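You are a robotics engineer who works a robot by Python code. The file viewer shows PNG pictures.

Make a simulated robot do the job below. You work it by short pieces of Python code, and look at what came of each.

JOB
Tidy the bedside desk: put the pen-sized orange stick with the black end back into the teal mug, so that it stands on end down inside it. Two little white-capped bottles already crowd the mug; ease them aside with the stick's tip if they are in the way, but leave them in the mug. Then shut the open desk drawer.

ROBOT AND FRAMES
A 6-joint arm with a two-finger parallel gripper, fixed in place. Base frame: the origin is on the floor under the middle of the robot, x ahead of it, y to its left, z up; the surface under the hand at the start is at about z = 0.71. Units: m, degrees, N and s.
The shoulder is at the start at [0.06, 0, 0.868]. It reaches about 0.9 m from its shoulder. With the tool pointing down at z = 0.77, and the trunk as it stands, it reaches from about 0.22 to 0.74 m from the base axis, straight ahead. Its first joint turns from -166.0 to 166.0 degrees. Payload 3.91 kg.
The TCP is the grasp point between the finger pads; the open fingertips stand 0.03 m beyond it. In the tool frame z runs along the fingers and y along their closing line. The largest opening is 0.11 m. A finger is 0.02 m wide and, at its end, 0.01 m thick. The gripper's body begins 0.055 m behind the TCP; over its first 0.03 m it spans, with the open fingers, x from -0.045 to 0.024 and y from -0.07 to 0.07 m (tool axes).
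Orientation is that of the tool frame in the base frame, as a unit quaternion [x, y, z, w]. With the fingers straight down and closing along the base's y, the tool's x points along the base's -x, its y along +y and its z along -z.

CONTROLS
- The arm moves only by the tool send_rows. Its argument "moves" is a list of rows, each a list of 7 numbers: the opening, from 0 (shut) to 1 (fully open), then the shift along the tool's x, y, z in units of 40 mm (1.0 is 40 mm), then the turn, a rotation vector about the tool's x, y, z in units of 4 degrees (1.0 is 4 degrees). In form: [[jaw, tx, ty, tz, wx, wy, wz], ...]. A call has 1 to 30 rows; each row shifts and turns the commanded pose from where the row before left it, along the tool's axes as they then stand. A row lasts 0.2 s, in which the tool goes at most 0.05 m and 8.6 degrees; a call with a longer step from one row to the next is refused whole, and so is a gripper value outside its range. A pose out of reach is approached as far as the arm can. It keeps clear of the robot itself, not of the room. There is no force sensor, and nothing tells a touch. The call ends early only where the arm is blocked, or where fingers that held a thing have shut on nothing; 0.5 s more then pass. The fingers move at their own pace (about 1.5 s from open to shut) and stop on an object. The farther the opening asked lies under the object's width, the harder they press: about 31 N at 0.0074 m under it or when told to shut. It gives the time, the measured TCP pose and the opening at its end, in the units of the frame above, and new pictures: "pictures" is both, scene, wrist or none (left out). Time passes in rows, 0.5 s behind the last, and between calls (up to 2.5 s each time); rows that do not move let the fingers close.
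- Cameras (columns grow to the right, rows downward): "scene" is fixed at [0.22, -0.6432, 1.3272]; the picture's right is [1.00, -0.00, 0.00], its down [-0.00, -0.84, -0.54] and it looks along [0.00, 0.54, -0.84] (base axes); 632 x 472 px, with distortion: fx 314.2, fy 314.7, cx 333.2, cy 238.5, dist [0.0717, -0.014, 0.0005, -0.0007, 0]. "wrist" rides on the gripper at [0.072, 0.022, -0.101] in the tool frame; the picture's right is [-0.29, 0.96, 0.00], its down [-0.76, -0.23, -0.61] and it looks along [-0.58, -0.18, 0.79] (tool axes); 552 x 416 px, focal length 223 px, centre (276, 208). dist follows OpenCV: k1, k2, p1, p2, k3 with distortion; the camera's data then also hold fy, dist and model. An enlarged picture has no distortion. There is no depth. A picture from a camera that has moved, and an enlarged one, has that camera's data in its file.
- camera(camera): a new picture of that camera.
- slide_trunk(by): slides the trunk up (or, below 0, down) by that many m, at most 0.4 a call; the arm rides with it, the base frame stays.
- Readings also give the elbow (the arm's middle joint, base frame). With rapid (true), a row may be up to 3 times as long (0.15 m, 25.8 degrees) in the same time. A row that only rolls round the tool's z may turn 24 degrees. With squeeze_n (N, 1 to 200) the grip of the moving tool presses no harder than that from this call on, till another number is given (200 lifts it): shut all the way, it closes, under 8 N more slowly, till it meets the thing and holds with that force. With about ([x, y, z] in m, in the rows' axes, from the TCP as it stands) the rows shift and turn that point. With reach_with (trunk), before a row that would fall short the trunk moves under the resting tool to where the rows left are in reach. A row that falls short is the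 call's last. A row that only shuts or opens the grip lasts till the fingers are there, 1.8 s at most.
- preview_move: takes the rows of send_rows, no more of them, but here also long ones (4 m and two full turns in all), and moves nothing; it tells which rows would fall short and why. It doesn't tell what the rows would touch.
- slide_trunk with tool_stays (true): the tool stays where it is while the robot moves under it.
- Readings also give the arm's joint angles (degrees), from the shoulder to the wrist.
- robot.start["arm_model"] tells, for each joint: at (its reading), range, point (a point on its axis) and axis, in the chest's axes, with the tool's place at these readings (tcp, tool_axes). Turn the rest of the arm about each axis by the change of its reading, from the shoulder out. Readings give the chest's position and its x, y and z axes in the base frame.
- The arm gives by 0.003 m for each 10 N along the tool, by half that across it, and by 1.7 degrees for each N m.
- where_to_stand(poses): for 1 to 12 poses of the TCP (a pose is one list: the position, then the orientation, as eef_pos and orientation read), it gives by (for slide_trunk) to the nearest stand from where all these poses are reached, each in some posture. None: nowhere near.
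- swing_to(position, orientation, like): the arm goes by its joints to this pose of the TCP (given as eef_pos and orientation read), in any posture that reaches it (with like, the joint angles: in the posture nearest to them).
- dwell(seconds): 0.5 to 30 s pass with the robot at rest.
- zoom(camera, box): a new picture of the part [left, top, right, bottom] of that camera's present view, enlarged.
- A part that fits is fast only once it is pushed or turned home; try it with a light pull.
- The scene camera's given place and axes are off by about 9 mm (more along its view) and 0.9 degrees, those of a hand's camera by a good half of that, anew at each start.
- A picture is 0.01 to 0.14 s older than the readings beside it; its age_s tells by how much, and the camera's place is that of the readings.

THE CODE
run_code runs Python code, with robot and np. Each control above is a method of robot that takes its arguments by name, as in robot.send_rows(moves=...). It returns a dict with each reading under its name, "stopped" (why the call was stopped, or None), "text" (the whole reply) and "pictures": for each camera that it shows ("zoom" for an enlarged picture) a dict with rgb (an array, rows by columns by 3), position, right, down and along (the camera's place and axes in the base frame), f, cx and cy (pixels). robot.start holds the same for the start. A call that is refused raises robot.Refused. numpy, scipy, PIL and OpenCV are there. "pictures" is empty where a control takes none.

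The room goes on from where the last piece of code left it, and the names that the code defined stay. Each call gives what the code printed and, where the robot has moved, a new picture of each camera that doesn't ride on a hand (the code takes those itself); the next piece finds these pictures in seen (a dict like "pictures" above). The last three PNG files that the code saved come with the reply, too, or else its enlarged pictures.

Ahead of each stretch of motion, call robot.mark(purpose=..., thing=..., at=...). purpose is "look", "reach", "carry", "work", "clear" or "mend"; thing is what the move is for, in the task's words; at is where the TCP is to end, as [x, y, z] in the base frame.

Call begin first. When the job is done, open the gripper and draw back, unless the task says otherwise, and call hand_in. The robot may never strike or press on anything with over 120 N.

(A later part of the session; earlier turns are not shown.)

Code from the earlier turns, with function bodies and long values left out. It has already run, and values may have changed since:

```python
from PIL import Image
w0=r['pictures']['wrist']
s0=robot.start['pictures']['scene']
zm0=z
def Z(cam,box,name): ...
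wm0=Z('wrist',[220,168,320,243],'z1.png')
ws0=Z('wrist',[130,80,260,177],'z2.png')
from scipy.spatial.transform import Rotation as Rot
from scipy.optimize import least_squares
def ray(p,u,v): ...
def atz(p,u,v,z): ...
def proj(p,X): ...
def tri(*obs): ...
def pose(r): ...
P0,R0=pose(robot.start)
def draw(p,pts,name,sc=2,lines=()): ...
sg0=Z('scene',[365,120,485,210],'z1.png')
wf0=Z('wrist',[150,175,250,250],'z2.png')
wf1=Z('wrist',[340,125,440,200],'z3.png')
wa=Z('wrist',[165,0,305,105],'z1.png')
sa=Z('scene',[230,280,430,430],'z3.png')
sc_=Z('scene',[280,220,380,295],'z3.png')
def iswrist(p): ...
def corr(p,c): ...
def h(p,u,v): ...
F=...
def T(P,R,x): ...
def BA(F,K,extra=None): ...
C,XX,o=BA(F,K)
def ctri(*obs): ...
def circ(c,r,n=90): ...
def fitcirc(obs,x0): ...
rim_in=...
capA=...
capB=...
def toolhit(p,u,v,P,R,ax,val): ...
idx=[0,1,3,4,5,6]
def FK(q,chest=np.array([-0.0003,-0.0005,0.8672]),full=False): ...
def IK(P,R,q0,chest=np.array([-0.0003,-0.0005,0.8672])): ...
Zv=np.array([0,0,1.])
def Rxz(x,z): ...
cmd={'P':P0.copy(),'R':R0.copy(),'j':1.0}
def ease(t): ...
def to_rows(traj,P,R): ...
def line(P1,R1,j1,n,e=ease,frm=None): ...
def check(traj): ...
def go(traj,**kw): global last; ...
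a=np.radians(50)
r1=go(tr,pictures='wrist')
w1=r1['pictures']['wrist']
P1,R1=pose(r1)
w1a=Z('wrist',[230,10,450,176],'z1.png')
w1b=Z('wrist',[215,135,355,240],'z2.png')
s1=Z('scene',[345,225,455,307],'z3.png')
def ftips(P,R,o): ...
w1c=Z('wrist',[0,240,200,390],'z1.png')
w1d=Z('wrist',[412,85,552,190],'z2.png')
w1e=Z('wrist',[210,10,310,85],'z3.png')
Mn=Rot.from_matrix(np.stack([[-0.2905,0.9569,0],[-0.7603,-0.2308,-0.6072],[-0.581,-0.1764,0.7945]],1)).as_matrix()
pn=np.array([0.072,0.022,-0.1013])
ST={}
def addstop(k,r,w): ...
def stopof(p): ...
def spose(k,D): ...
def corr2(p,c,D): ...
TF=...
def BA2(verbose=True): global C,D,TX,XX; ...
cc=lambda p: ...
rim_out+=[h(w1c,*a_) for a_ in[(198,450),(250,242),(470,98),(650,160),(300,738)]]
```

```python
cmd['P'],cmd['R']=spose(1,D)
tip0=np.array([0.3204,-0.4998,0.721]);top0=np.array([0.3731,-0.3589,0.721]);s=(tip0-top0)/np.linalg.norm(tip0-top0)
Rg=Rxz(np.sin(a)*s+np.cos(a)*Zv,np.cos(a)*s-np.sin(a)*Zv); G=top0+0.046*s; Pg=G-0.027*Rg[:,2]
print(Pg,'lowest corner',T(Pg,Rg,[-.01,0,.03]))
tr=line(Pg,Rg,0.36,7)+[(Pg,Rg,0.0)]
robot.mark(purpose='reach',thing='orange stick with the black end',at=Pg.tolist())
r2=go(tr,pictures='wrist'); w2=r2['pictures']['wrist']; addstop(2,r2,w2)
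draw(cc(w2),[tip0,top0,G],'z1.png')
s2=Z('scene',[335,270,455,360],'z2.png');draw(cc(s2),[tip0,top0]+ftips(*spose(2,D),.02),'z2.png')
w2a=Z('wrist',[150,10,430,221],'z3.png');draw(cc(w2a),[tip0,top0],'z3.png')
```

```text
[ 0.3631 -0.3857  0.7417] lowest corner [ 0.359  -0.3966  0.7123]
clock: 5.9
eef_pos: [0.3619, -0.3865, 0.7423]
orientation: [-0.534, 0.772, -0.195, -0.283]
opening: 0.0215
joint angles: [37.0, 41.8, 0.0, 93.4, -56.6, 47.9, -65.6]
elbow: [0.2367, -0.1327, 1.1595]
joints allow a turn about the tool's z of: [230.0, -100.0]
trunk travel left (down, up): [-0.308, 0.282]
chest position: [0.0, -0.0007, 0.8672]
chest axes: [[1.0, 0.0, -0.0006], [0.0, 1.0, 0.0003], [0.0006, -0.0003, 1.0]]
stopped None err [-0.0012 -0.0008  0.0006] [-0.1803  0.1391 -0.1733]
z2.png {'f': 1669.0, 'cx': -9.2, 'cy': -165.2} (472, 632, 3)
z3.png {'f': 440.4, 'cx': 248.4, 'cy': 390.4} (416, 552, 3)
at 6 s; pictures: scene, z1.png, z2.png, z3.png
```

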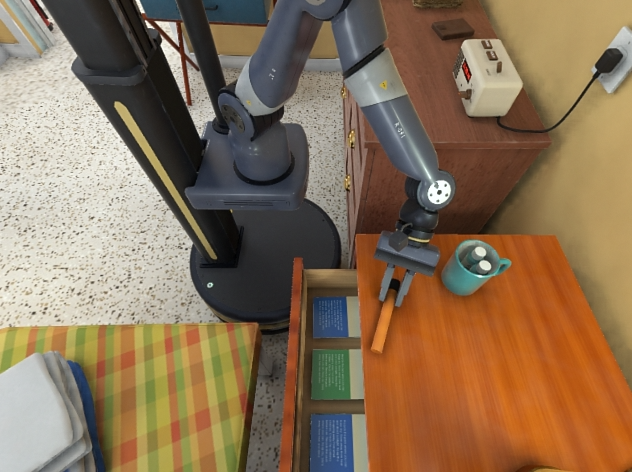

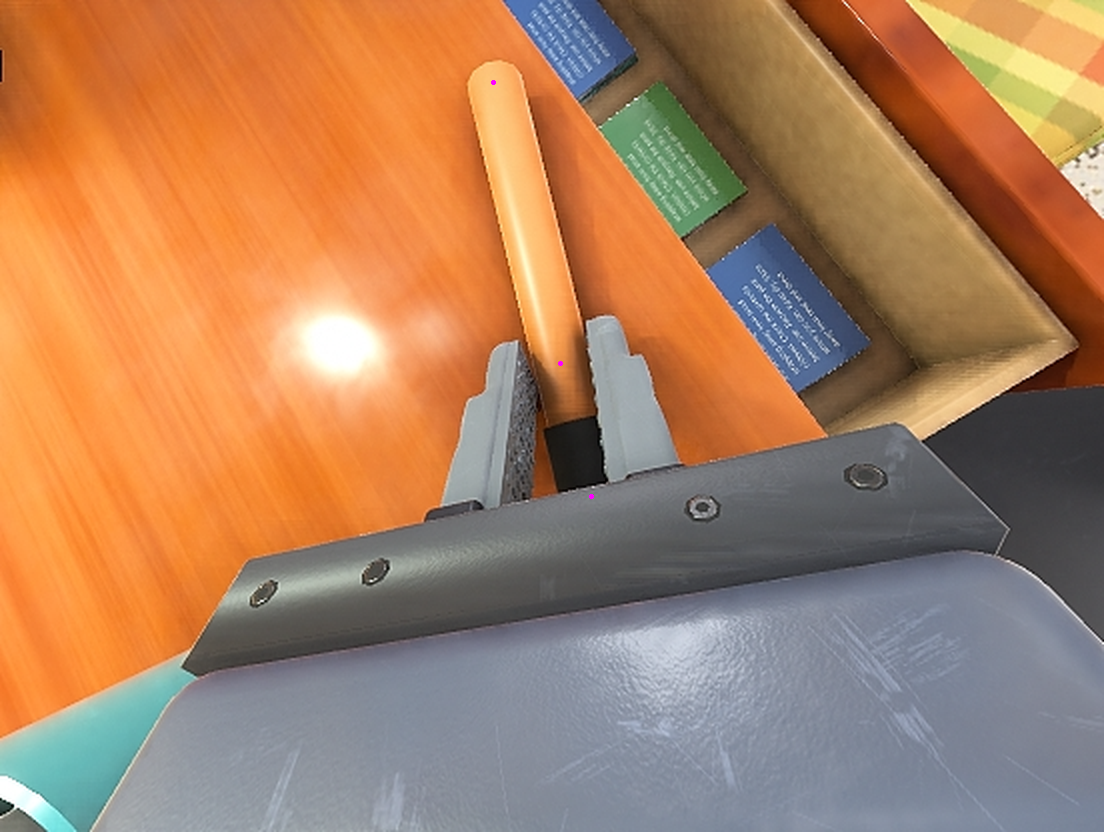

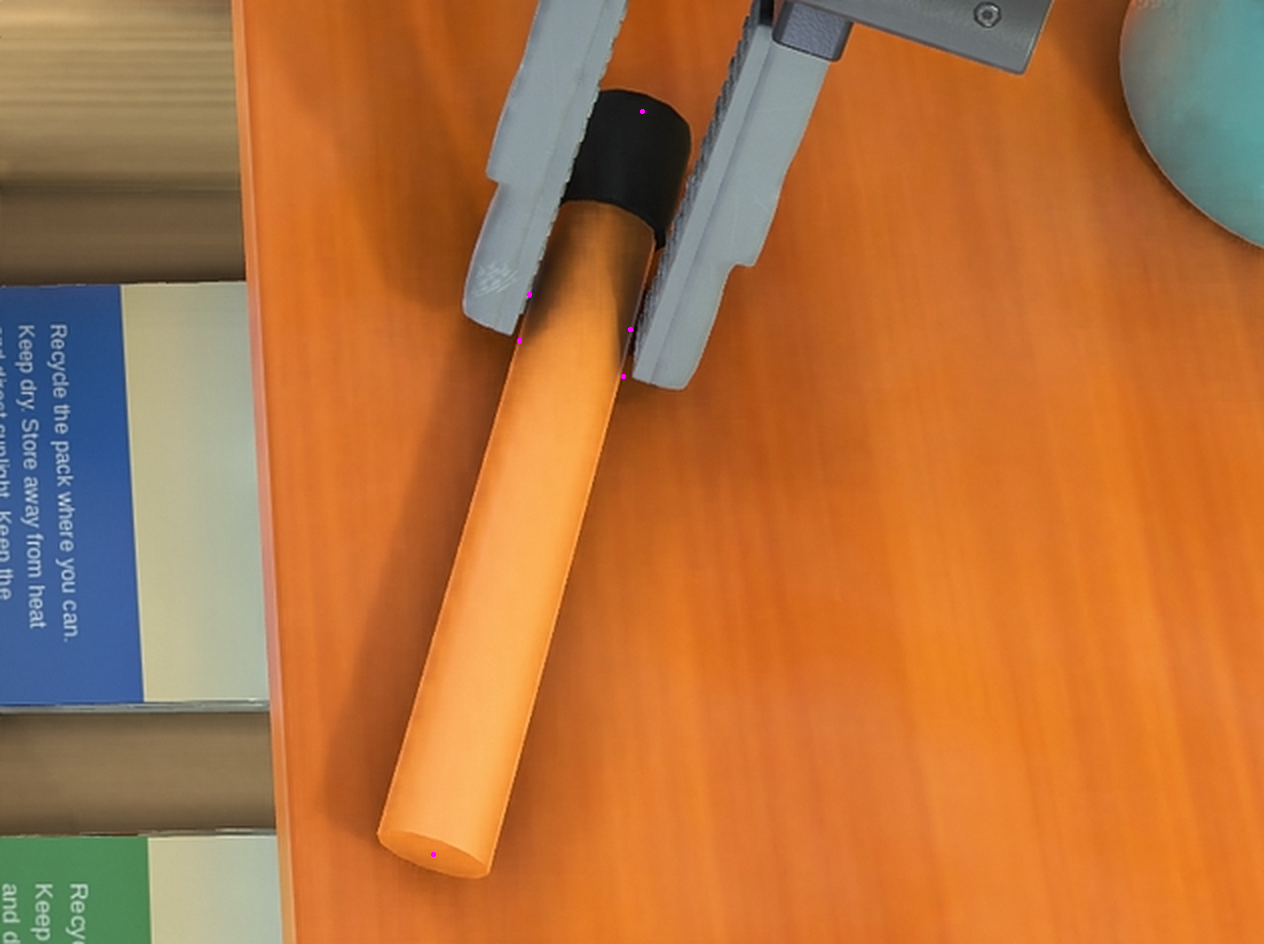

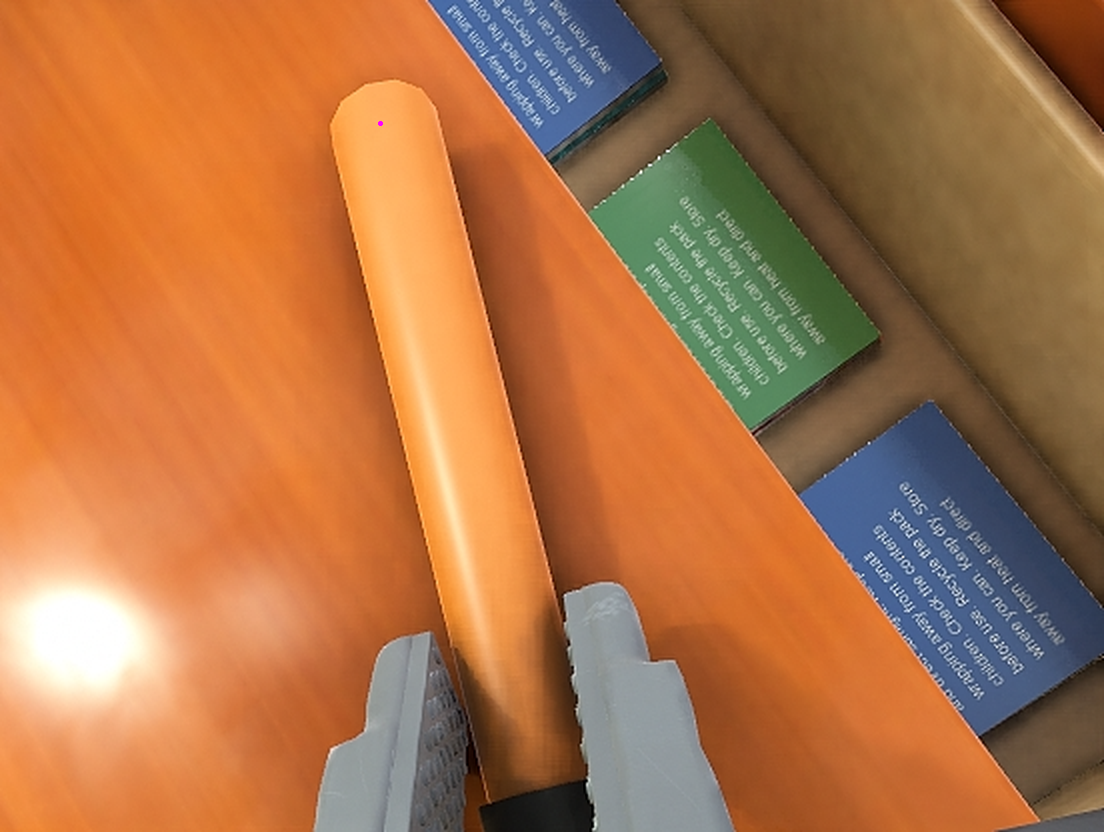

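```python
MC=np.array([0.510,-0.3505,0.8056])
tip_t=Rg.T@(tip0+[0,0,-0.0005]-Pg); top_t=Rg.T@(top0+[0,0,0.0005]-Pg); s_t=(tip_t-top_t)/np.linalg.norm(tip_t-top_t); G_t=Rg.T@(G-Pg)
print(tip_t,top_t,s_t)
def Rins(psi,s_t):
    hh=np.array([np.cos(np.radians(psi)),np.sin(np.radians(psi)),0])
    return Rxz(hh,-Zv)@Rxz(np.array([0,0,1.]),s_t).T
Ri=Rins(-12,s_t)
tipH=np.array([0.4918,-0.3512,0.820]); Ph=tipH-Ri@tip_t; GH=Ph+Ri@G_t
def boxpts(x,y,z,n=5): return np.array([[a_,b_,c_] for a_ in np.linspace(*x,n) for b_ in np.linspace(*y,n) for c_ in np.linspace(*z,n)])
def hand(o): return np.vstack([boxpts((-.025,.025),(-.055,.055),(-.125,-.055)),boxpts((-.047,.04),(-.04,.04),(-.25,-.075)),boxpts((.055,.1),(0,.045),(-.135,-.085),3),boxpts((-.011,.011),(o/2,o/2+.012),(-.055,.03)),boxpts((-.011,.011),(-o/2-.012,-o/2),(-.055,.03))])
def dmug(X):
    dr=np.maximum(np.linalg.norm(X[:,:2]-MC[:2],axis=1)-.04,0);dz=np.maximum(X[:,2]-MC[2],0);return np.hypot(dr,dz).min()
def trap(t,b=0.25):
    t=np.clip(t,0,1);v=1/(1-b)
    return v*t*t/(2*b) if t<b else (1-v*(1-t)**2/(2*b) if t>1-b else v*(t-b/2))
N=22; rv=Rot.from_matrix(Rg.T@Ri).as_rotvec(); print(np.degrees(np.linalg.norm(rv)))
tr=[];q=np.array(r2['joint angles'])[idx]
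for k in range(1,N+1):
    t=k/N
    R=Rg@Rot.from_rotvec(rv*trap((t-0.08)/0.92,.25)).as_matrix()
    g=G+(GH-G)*np.array([1,1,0])*ease(np.clip((t-.15)/.85,0,1)); g[2]=G[2]+(GH[2]-G[2])*ease(np.clip(t/.8,0,1))
    P=g-R@G_t; tr.append((P,R,0.0)); q,e=IK(P,R,q)
    st=P+np.linspace(tip_t,top_t,12)@R.T
    print(k,'tip',st[0].round(3),'hand-mug %.3f stick-mug %.3f'%(dmug(P+hand(.022)@R.T),dmug(st)),q.round(0))
check(tr)
```

```text
[ 0.0797 -0.      0.0945] [-0.0349 -0.     -0.003 ] [0.7618 0.     0.6479]
114.97479078863302
1 tip [ 0.32  -0.5    0.722] hand-mug 0.031 stick-mug 0.097 [ 37.  42.  93. -56.  48. -66.]
2 tip [ 0.32  -0.5    0.728] hand-mug 0.031 stick-mug 0.097 [ 37.  41.  93. -55.  48. -67.]
3 tip [ 0.319 -0.499  0.735] hand-mug 0.031 stick-mug 0.097 [ 37.  40.  93. -54.  49. -68.]
4 tip [ 0.318 -0.498  0.743] hand-mug 0.034 stick-mug 0.095 [ 38.  38.  92. -50.  49. -70.]
5 tip [ 0.317 -0.495  0.751] hand-mug 0.038 stick-mug 0.091 [ 39.  36.  91. -45.  50. -73.]
6 tip [ 0.317 -0.491  0.759] hand-mug 0.048 stick-mug 0.085 [ 40.  34.  89. -39.  50. -75.]
7 tip [ 0.319 -0.484  0.766] hand-mug 0.067 stick-mug 0.077 [ 41.  32.  87. -32.  51. -77.]
8 tip [ 0.324 -0.476  0.774] hand-mug 0.077 stick-mug 0.071 [ 42.  31.  85. -24.  53. -79.]
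9 tip [ 0.33  -0.466  0.781] hand-mug 0.074 stick-mug 0.071 [ 44.  29.  83. -17.  54. -79.]
10 tip [ 0.34  -0.456  0.789] hand-mug 0.074 stick-mug 0.079 [ 45.  28.  82. -11.  56. -79.]
11 tip [ 0.351 -0.445  0.797] hand-mug 0.077 stick-mug 0.086 [ 46.  27.  80.  -5.  57. -78.]
12 tip [ 0.364 -0.433  0.804] hand-mug 0.081 stick-mug 0.090 [ 47.  26.  79.   1.  57. -76.]
13 tip [ 0.378 -0.421  0.811] hand-mug 0.087 stick-mug 0.088 [ 48.  25.  78.   7.  57. -74.]
14 tip [ 0.394 -0.409  0.816] hand-mug 0.095 stick-mug 0.081 [ 49.  24.  78.  12.  57. -72.]
15 tip [ 0.411 -0.398  0.82 ] hand-mug 0.100 stick-mug 0.069 [ 50.  23.  79.  18.  55. -70.]
16 tip [ 0.428 -0.386  0.823] hand-mug 0.103 stick-mug 0.053 [ 50.  22.  80.  24.  52. -68.]
17 tip [ 0.445 -0.376  0.823] hand-mug 0.106 stick-mug 0.035 [ 51.  22.  82.  30.  49. -68.]
18 tip [ 0.461 -0.367  0.822] hand-mug 0.107 stick-mug 0.020 [ 51.  21.  85.  36.  45. -68.]
19 tip [ 0.474 -0.36   0.821] hand-mug 0.108 stick-mug 0.015 [ 51.  21.  87.  42.  42. -68.]
20 tip [ 0.484 -0.355  0.82 ] hand-mug 0.108 stick-mug 0.015 [ 51.  21.  88.  46.  40. -69.]
21 tip [ 0.49  -0.352  0.82 ] hand-mug 0.108 stick-mug 0.014 [ 50.  21.  89.  49.  39. -69.]
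22 tip [ 0.492 -0.351  0.82 ] hand-mug 0.109 stick-mug 0.014 [ 50.  21.  89.  50.  38. -70.]
max step 0.019326557672850794 7.57409688989679
every row is in reach
at 6 s; pictures: scene
```

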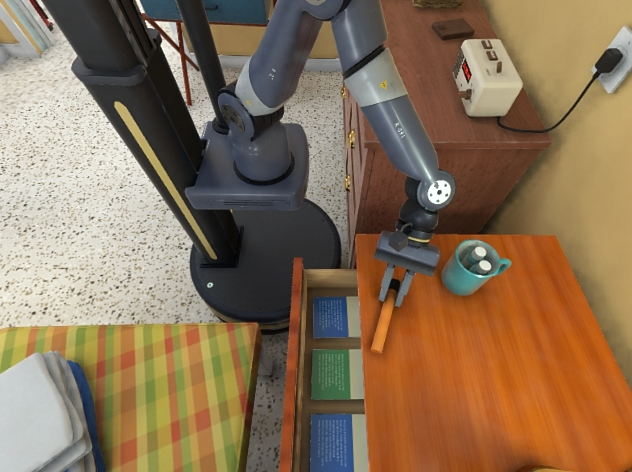

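```python
Pend=Ph+[0,0,-0.101]
robot.mark(purpose='carry',thing='orange stick with the black end',at=Pend.tolist())
r3=go(tr,pictures='wrist'); w3=r3['pictures']['wrist']; addstop(3,r3,w3)
P3,R3=spose(3,D); tp=T(P3,R3,tip_t); print(tp)
L=[circ(MC,.04),circ(tp,.01)]
draw(cc(w3),[tp,T(P3,R3,top_t),XX['capA'],XX['capB']],'z1.png',lines=L)
s3=Z('scene',[420,195,540,295],'z2.png');draw(cc(s3),[tp,T(P3,R3,top_t)]+ftips(P3,R3,.0235),'z2.png',lines=L)
w3a=Z('wrist',[160,0,330,128],'z3.png');draw(cc(w3a),[tp,XX['capA'],XX['capB']],'z3.png',lines=L)
```

```text
clock: 10.6
eef_pos: [0.4714, -0.3474, 0.9418]
orientation: [0.094, 0.904, -0.045, 0.415]
opening: 0.0215
joint angles: [50.5, 20.9, 0.0, 89.2, 49.1, 38.5, -69.6]
elbow: [0.1243, -0.0783, 1.2149]
joints allow a turn about the tool's z of: [240.0, -100.0]
trunk travel left (down, up): [-0.308, 0.282]
chest position: [-0.0002, -0.0006, 0.8672]
chest axes: [[1.0, 0.0, -0.0003], [0.0, 1.0, 0.0002], [0.0003, -0.0002, 1.0]]
stopped None err [-0.0005 -0.0004 -0.0001] [-0.1286  0.3157  0.0388]
[ 0.4912 -0.3519  0.8202]
z2.png {'f': 1496.9, 'cx': -369.6, 'cy': 205.5} (472, 632, 3)
z3.png {'f': 725.4, 'cx': 376.7, 'cy': 675.4} (416, 552, 3)
at 11 s; pictures: scene, z1.png, z2.png, z3.png
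```

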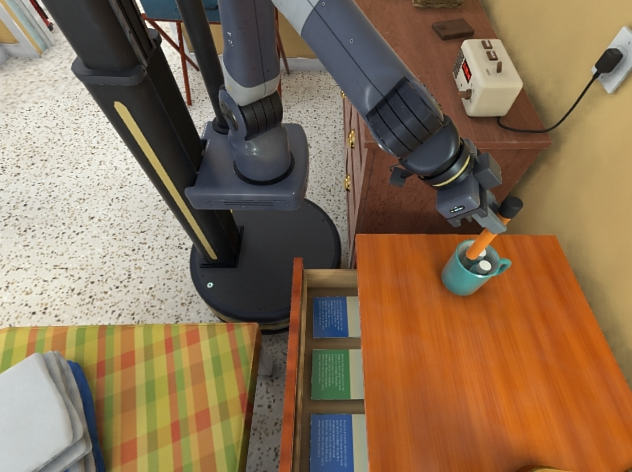

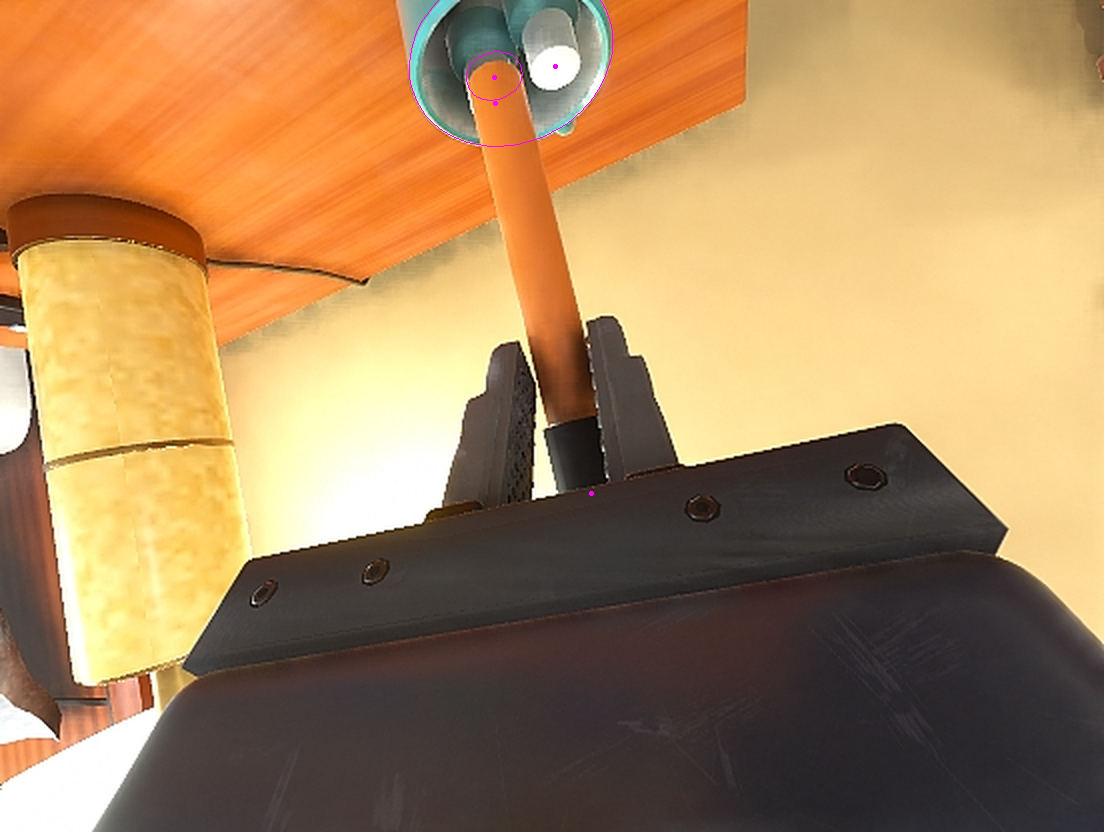

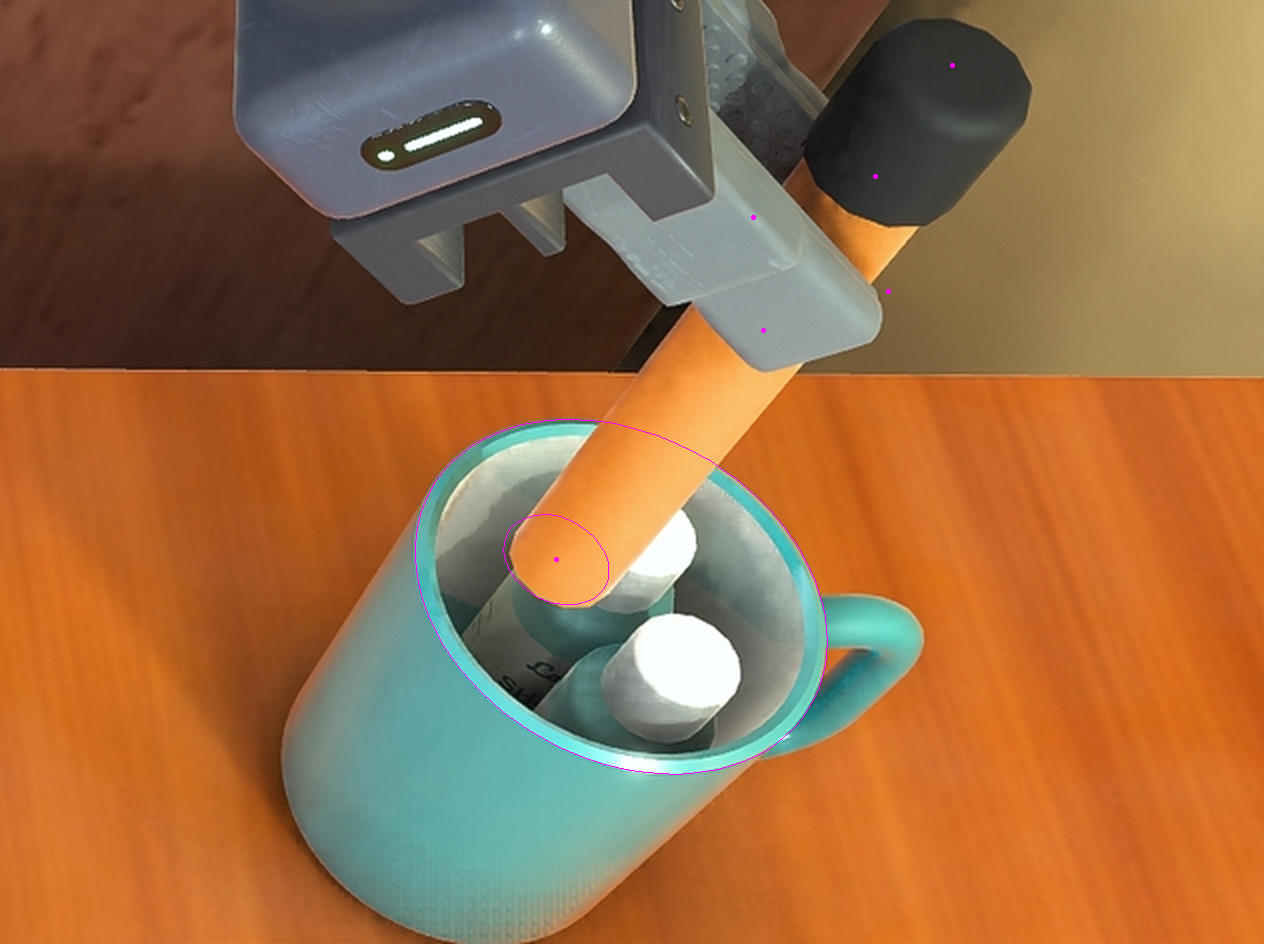

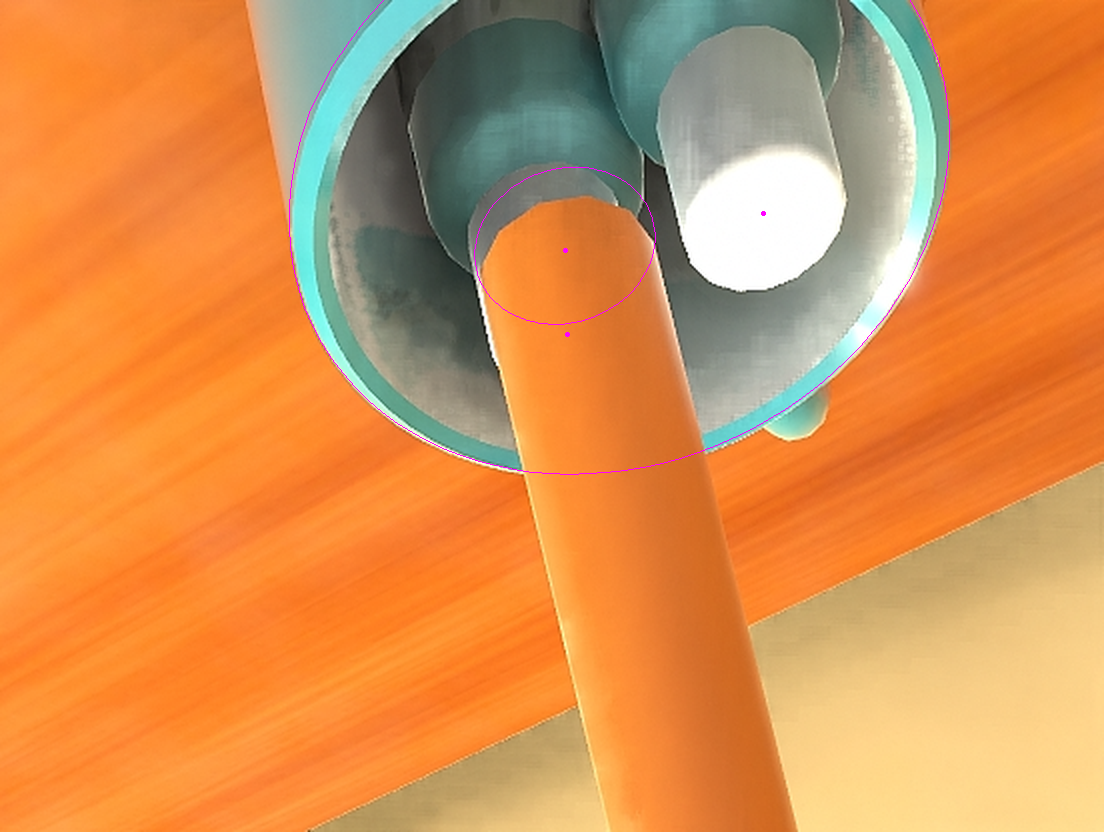

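```python
tipobs=[h(w3a,*a_) for a_ in[(481,272),(502,231),(541,203),(590,196),(632,210),(654,245)]]+[h(s3,*a_) for a_ in[(510,552),(517,575),(537,597),(565,607),(595,605)]]
tc,e=fitcirc(tipobs,[.49,-.35,.82,.01]);print('tip',tc,e)
zt=tc[2]+0.150
nk=[h(s3,*a_) for a_ in[(805,150),(817,184),(850,213),(890,226),(925,225)]]
w3b=Z('wrist',[235,170,335,245],'z1.png');draw(w3b,[],'z1.png')
def fitcircz(obs,z,r):
    o=least_squares(lambda x:[np.linalg.norm(atz(cc(p),u,v,z)[:2]-x)-r for p,u,v in obs],[.495,-.345]);return o.x,np.abs(o.fun).max()
print('neck',fitcircz(nk,tc[2]+.1245,.012))
print('neck2',fitcirc(nk+[h(w3,*a_) for a_ in[(546,428),(568,420),(592,417)]],[.493,-.351,.945,.012]))
capA+=[h(w3a,*a_) for a_ in[(750,292),(846,200),(690,263),(828,243)]]
print(fitcirc(capA,[.51,-.33,.8,.01]),fitcirc(capB,[.51,-.33,.8,.01]))
rim_out+=[h(w3a,*a_) for a_ in[(290,230),(500,471),(800,405),(900,300),(350,390)]]
print(fitcirc(rim_out,[.51,-.35,.8,.035]))
A_=XX['capA'][:2];B_=XX['capB'][:2]
for x in(.490,.491,.492,.493,.494):
    p=np.array([x,-.351]);print(x,'wall',.0355-np.linalg.norm(p-MC[:2])-.01,'A',np.linalg.norm(p-A_)-.025,'B',np.linalg.norm(p-B_)-.025)
```

```text
tip [ 0.4922 -0.3531  0.8221  0.0105] 0.0010283514891750948
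z1.png {'f': 1233.2, 'cx': 226.3, 'cy': 210.8} (416, 552, 3)
neck (array([ 0.4927, -0.3523]), np.float64(0.00015772564073056154))
neck2 (array([ 0.4914, -0.3538,  0.9456,  0.01  ]), np.float64(0.0009048253028152882))
(array([ 0.52  , -0.3357,  0.8031,  0.0106]), np.float64(0.0006624049502569063)) (array([ 0.5211, -0.3647,  0.8026,  0.0104]), np.float64(0.0001802685309626583))
(array([ 0.5099, -0.3506,  0.8058,  0.04  ]), np.float64(0.0007258543435297096))
0.49 wall 0.0054937509762574225 A 0.008977642787563585 B 0.008913823796693192
0.491 wall 0.006493422191251768 A 0.008089788298827012 B 0.008002587706539811
0.492 wall 0.007493056894630876 A 0.007208507725802921 B 0.007096637614282156
0.493 wall 0.008492648648305035 A 0.006334355748683004 B 0.006196434042326886
0.494 wall 0.009492189406417861 A 0.005467945950571405 B 0.00530248913492011
at 11 s; pictures: z1.png
```

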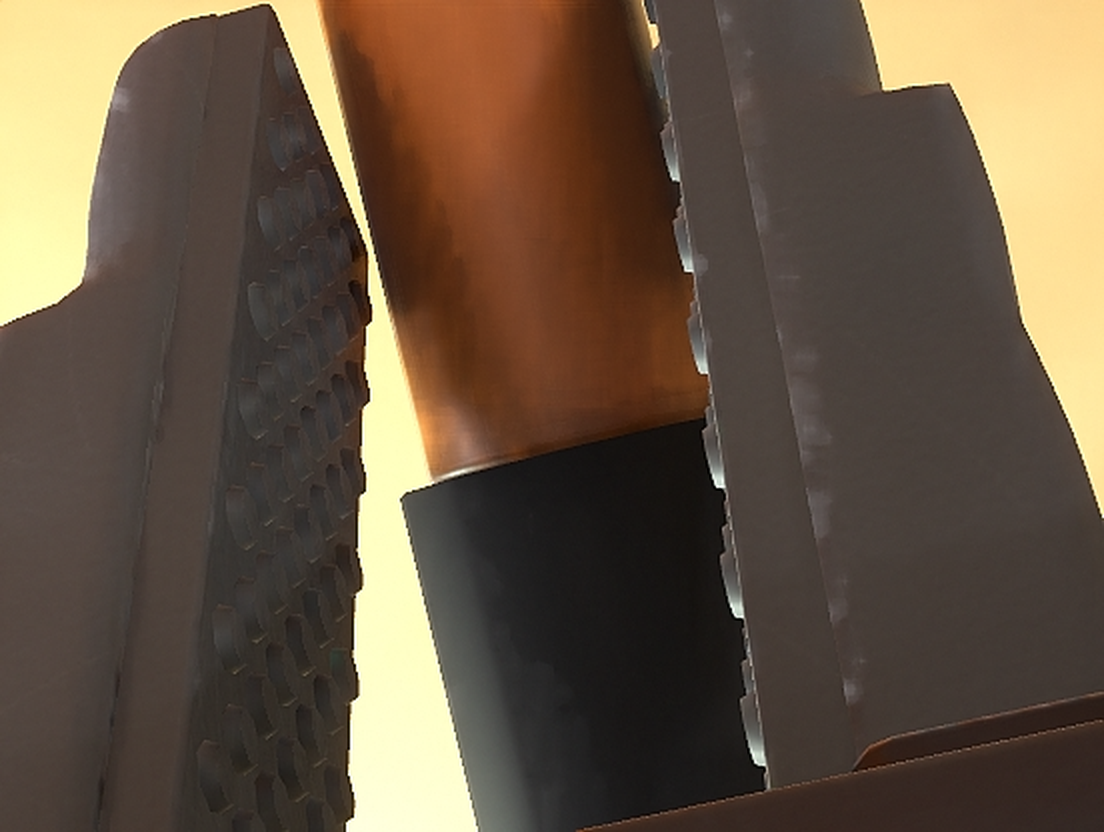

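```python
dxy=np.array([0.4921-tc[0],-0.3511-tc[1],0]); Pa=cmd['P'].copy(); dz=0.7195-tc[2]
N=12
tr=[(Pa+dxy*ease(min(1,k/3))+Zv*dz*ease(k/N),cmd['R'],0.0) for k in range(1,N+1)]
robot.mark(purpose='carry',thing='orange stick with the black end',at=tr[-1][0].tolist())
r4=go(tr,pictures='wrist'); w4=r4['pictures']['wrist']; addstop(4,r4,w4)
P4,R4=spose(4,D); tp=T(P4,R4,tip_t); print(tp)
L=[circ(MC,.04)]
draw(cc(w4),[tp,T(P4,R4,top_t),XX['capA'],XX['capB']],'z1.png',lines=L)
s4=Z('scene',[420,215,530,300],'z2.png');draw(cc(s4),[tp,T(P4,R4,top_t),XX['capA'],XX['capB']],'z2.png',lines=L)
w4b=Z('wrist',[235,170,335,245],'z3.png');draw(w4b,[],'z3.png')
```

```text
clock: 13.2
eef_pos: [0.4715, -0.3453, 0.8379]
orientation: [0.093, 0.904, -0.045, 0.415]
opening: 0.0215
joint angles: [50.4, 29.8, 0.0, 97.2, 71.0, 29.8, -95.9]
elbow: [0.1594, -0.1193, 1.1988]
joints allow a turn about the tool's z of: [270.0, -70.0]
trunk travel left (down, up): [-0.308, 0.282]
chest position: [-0.0002, -0.0007, 0.8672]
chest axes: [[1.0, 0.0, -0.0004], [0.0, 1.0, 0.0003], [0.0004, -0.0003, 1.0]]
stopped None err [-0.0002 -0.0003 -0.0014] [-0.1764  0.3208  0.1423]
[ 0.4905 -0.35    0.7173]
z2.png {'f': 1762.4, 'cx': -464.6, 'cy': 130.8} (472, 632, 3)
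z3.png {'f': 1233.2, 'cx': 226.3, 'cy': 210.8} (416, 552, 3)
at 13 s; pictures: scene, z1.png, z2.png, z3.png
```

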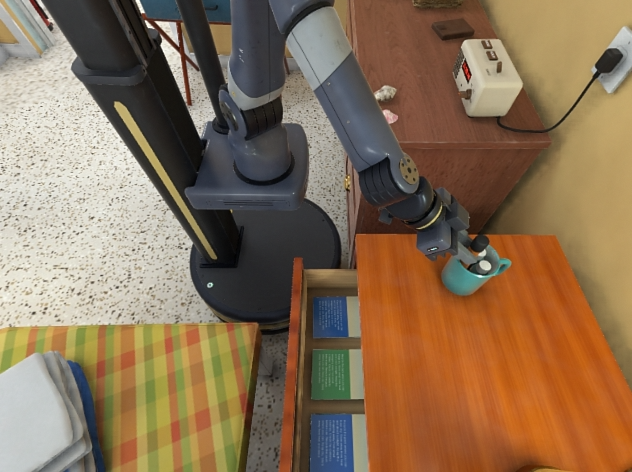

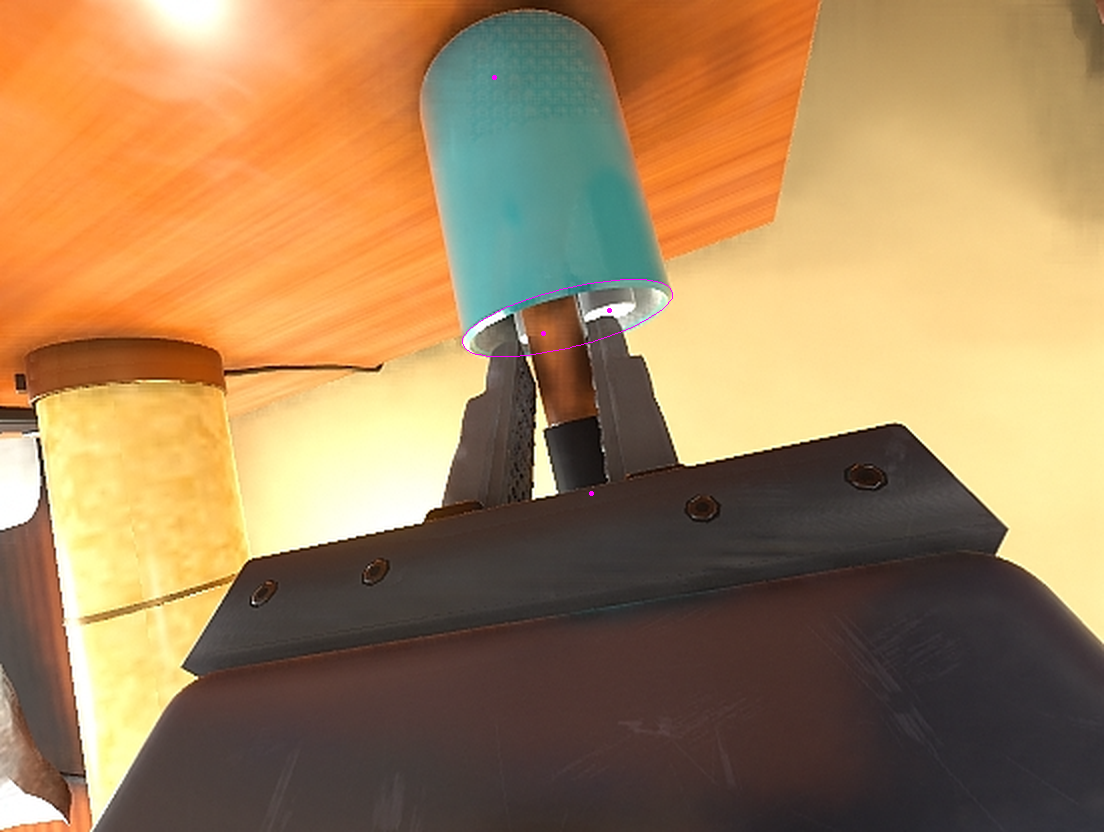

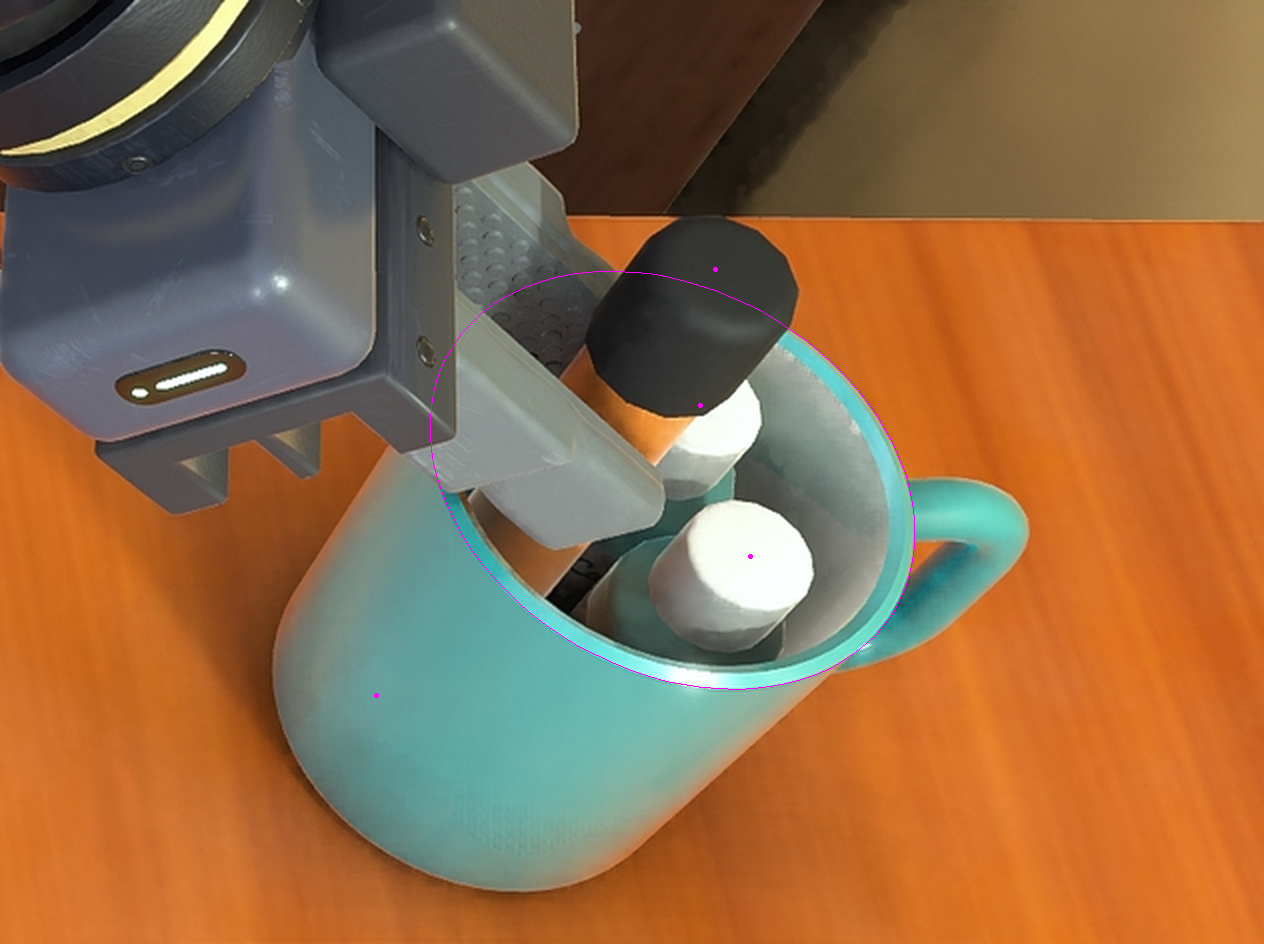

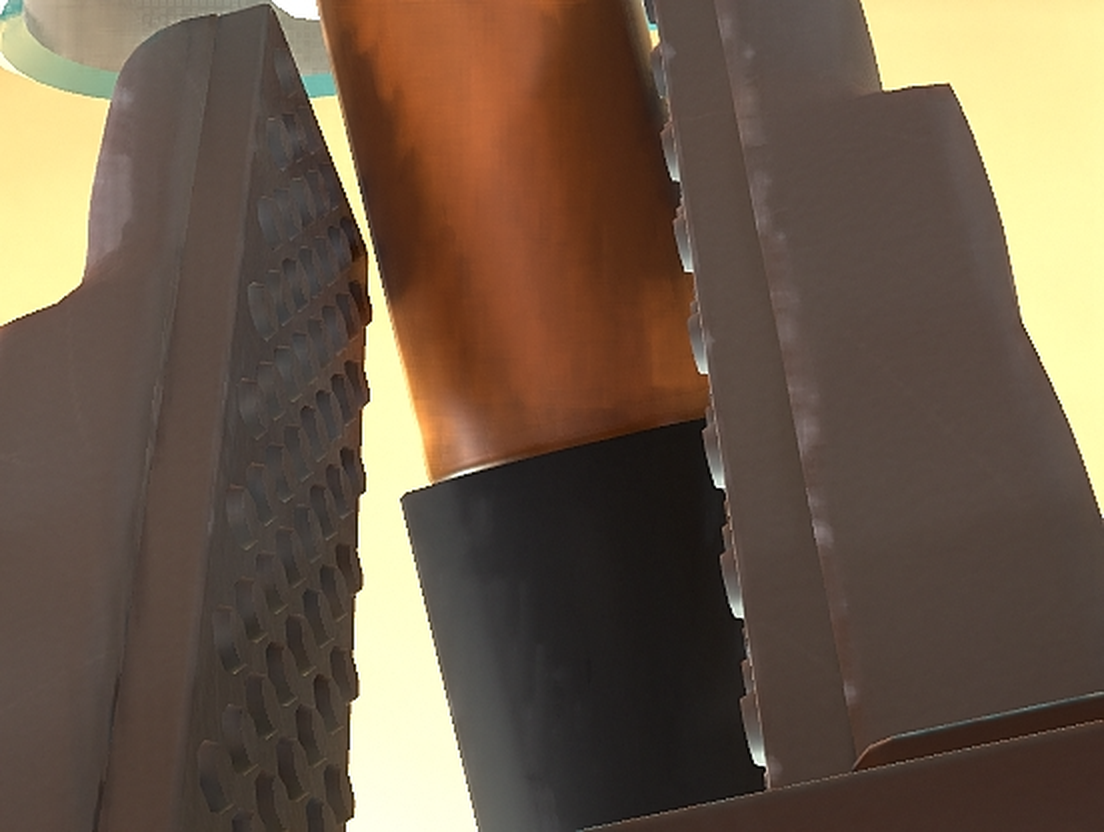

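```python
def hit(p,u,v,ax,val):
    o,d=ray(cc(p),u,v); return o+d*(val-o[ax])/d[ax]
print('leg foot',hit(*h(wa,871,365),2,0),hit(*h(wa,932,342),2,0))
print('front bottom',hit(*h(w1d,243,713),0,0.1715),hit(*h(w1d,243,713),1,-0.2733))
print('front top outer',[hit(s0,u,v,2,.663) for u,v in[(294,259),(287,370),(279.5,470)]])
print('desk edge',[hit(*h(sa,u,v),2,.71) for u,v in[(815,0),(866,943)]],'lower',[hit(*h(sa,u,v),0,.2975) for u,v in[(804,0),(853,943)]], hit(*h(sc_,949,235),1,-.2355))
print('desk edge w1',[hit(*h(w1a,u,v),2,.71) for u,v in[(152,0),(767,830)]])
print('knob?',hit(*h(w0,60,5),2,.60),hit(*h(w0,60,5),0,.14))
for z in(.3,.4,.45,.5,.55,.6):
    print(z,'cloth corner',hit(*h(sa,170,277),2,z),'edge',hit(*h(sa,97,943),2,z),'w1 edge',hit(*h(w1,980,168),2,z),hit(*h(w1,1103,82),2,z),'towel',hit(s0,85,380,2,z+.05))
print('cloth leg foot',hit(*h(sa,262,600),2,0))
print('desk far edge',hit(*h(w0,130,557),2,.71),hit(*h(w0,103,540),2,.71))
Image.fromarray(w0['rgb'][:110,:160]).resize((960,660),Image.LANCZOS).save('z1.png')
```

```text
leg foot [ 0.3012 -0.2682  0.    ] [ 0.3011 -0.236   0.    ]
front bottom [ 0.1715 -0.2737  0.5307] [ 0.1702 -0.2733  0.5281]
front top outer [array([ 0.1532, -0.2785,  0.663 ]), array([ 0.1547, -0.52  ,  0.663 ]), array([ 0.1544, -0.6691,  0.663 ])]
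desk edge [array([ 0.2982, -0.3497,  0.71  ]), array([ 0.2973, -0.6198,  0.71  ])] lower [array([ 0.2975, -0.3375,  0.6839]), array([ 0.2975, -0.619 ,  0.6787])] [ 0.2975 -0.2355  0.6868]
desk edge w1 [array([ 0.298, -0.525,  0.71 ]), array([ 0.2979, -0.3276,  0.71  ])]
knob? [ 0.1107 -0.6387  0.6   ] [ 0.14   -0.5707  0.6915]
0.3 cloth corner [ 0.0087 -0.3138  0.3   ] edge [ 0.0121 -0.6067  0.3   ] w1 edge [-0.1489 -0.3617  0.3   ] [-0.3005 -0.3654  0.3   ] towel [-0.4138 -0.4767  0.35  ]
0.4 cloth corner [ 0.0299 -0.3454  0.4   ] edge [ 0.033  -0.6095  0.4   ] w1 edge [-0.0661 -0.357   0.4   ] [-0.1931 -0.3601  0.4   ] towel [-0.3478 -0.4931  0.45  ]
0.45 cloth corner [ 0.0405 -0.3612  0.45  ] edge [ 0.0434 -0.6109  0.45  ] w1 edge [-0.0247 -0.3546  0.45  ] [-0.1394 -0.3574  0.45  ] towel [-0.3148 -0.5013  0.5   ]
0.5 cloth corner [ 0.0511 -0.377   0.5   ] edge [ 0.0538 -0.6123  0.5   ] w1 edge [ 0.0167 -0.3522  0.5   ] [-0.0857 -0.3547  0.5   ] towel [-0.2819 -0.5095  0.55  ]
0.55 cloth corner [ 0.0617 -0.3928  0.55  ] edge [ 0.0642 -0.6137  0.55  ] w1 edge [ 0.0581 -0.3498  0.55  ] [-0.032 -0.352  0.55 ] towel [-0.2489 -0.5177  0.6   ]
0.6 cloth corner [ 0.0723 -0.4086  0.6   ] edge [ 0.0747 -0.6151  0.6   ] w1 edge [ 0.0995 -0.3474  0.6   ] [ 0.0217 -0.3493  0.6   ] towel [-0.2159 -0.5259  0.65  ]
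cloth leg foot [ 0.0247 -0.419   0.    ]
desk far edge [ 0.6267 -1.0084  0.71  ] [ 0.5846 -1.0113  0.71  ]
at 13 s; pictures: z1.png
```

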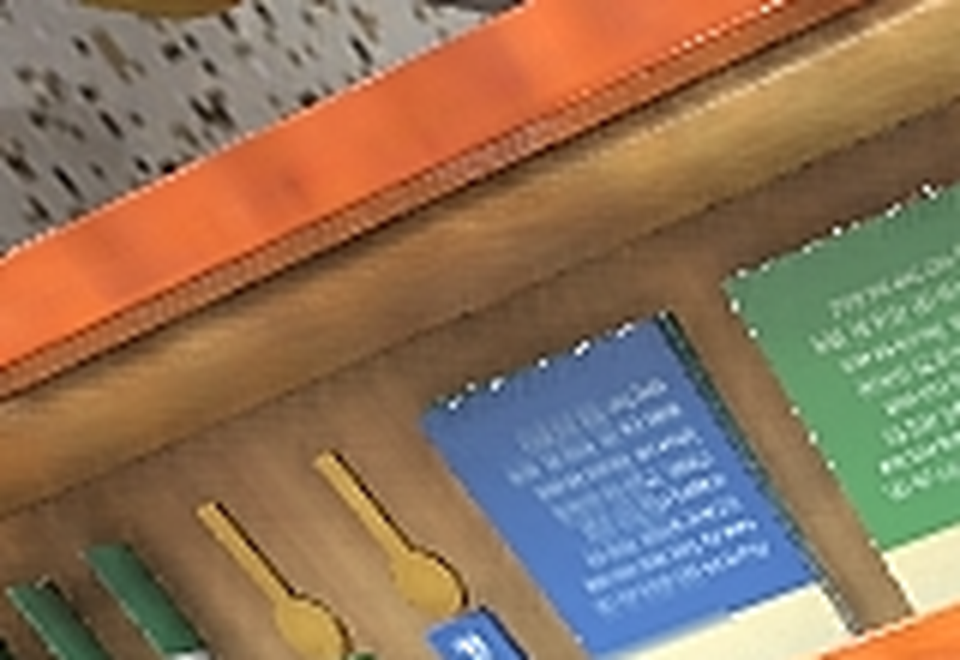

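```python
hh=np.array([np.cos(np.radians(-12)),np.sin(np.radians(-12)),0])
Pa=cmd['P'].copy(); Pb=Pa-0.055*hh+0.015*Zv
tr=[(Pa,cmd['R'],0.42)]+line(Pb,cmd['R'],0.42,5,frm=dict(P=Pa,R=cmd['R'],j=0.42))
robot.mark(purpose='clear',thing='orange stick with the black end',at=Pb.tolist())
r5=go(tr,pictures='wrist'); w5=r5['pictures']['wrist']; addstop(5,r5,w5)
draw(cc(w5),[T(P4,R4,top_t),XX['capA'],XX['capB']],'z1.png',lines=L)
s5=Z('scene',[420,215,530,300],'z2.png');draw(cc(s5),[T(P4,R4,top_t),XX['capA'],XX['capB']],'z2.png',lines=L)
```

```text
clock: 15.3
eef_pos: [0.417, -0.3324, 0.8544]
orientation: [0.093, 0.904, -0.045, 0.415]
opening: 0.0466
joint angles: [55.6, 22.7, 0.0, 104.4, 70.3, 33.7, -98.8]
elbow: [0.1243, -0.0929, 1.215]
joints allow a turn about the tool's z of: [270.0, -70.0]
trunk travel left (down, up): [-0.308, 0.282]
chest position: [-0.0003, -0.0006, 0.8672]
chest axes: [[1.0, 0.0, -0.0002], [0.0, 1.0, 0.0002], [0.0002, -0.0002, 1.0]]
stopped None err [-0.0009  0.0012  0.0001] [-0.1764  0.3208  0.1423]
z2.png {'f': 1762.4, 'cx': -464.6, 'cy': 130.8} (472, 632, 3)
at 15 s; pictures: scene, z1.png, z2.png
```

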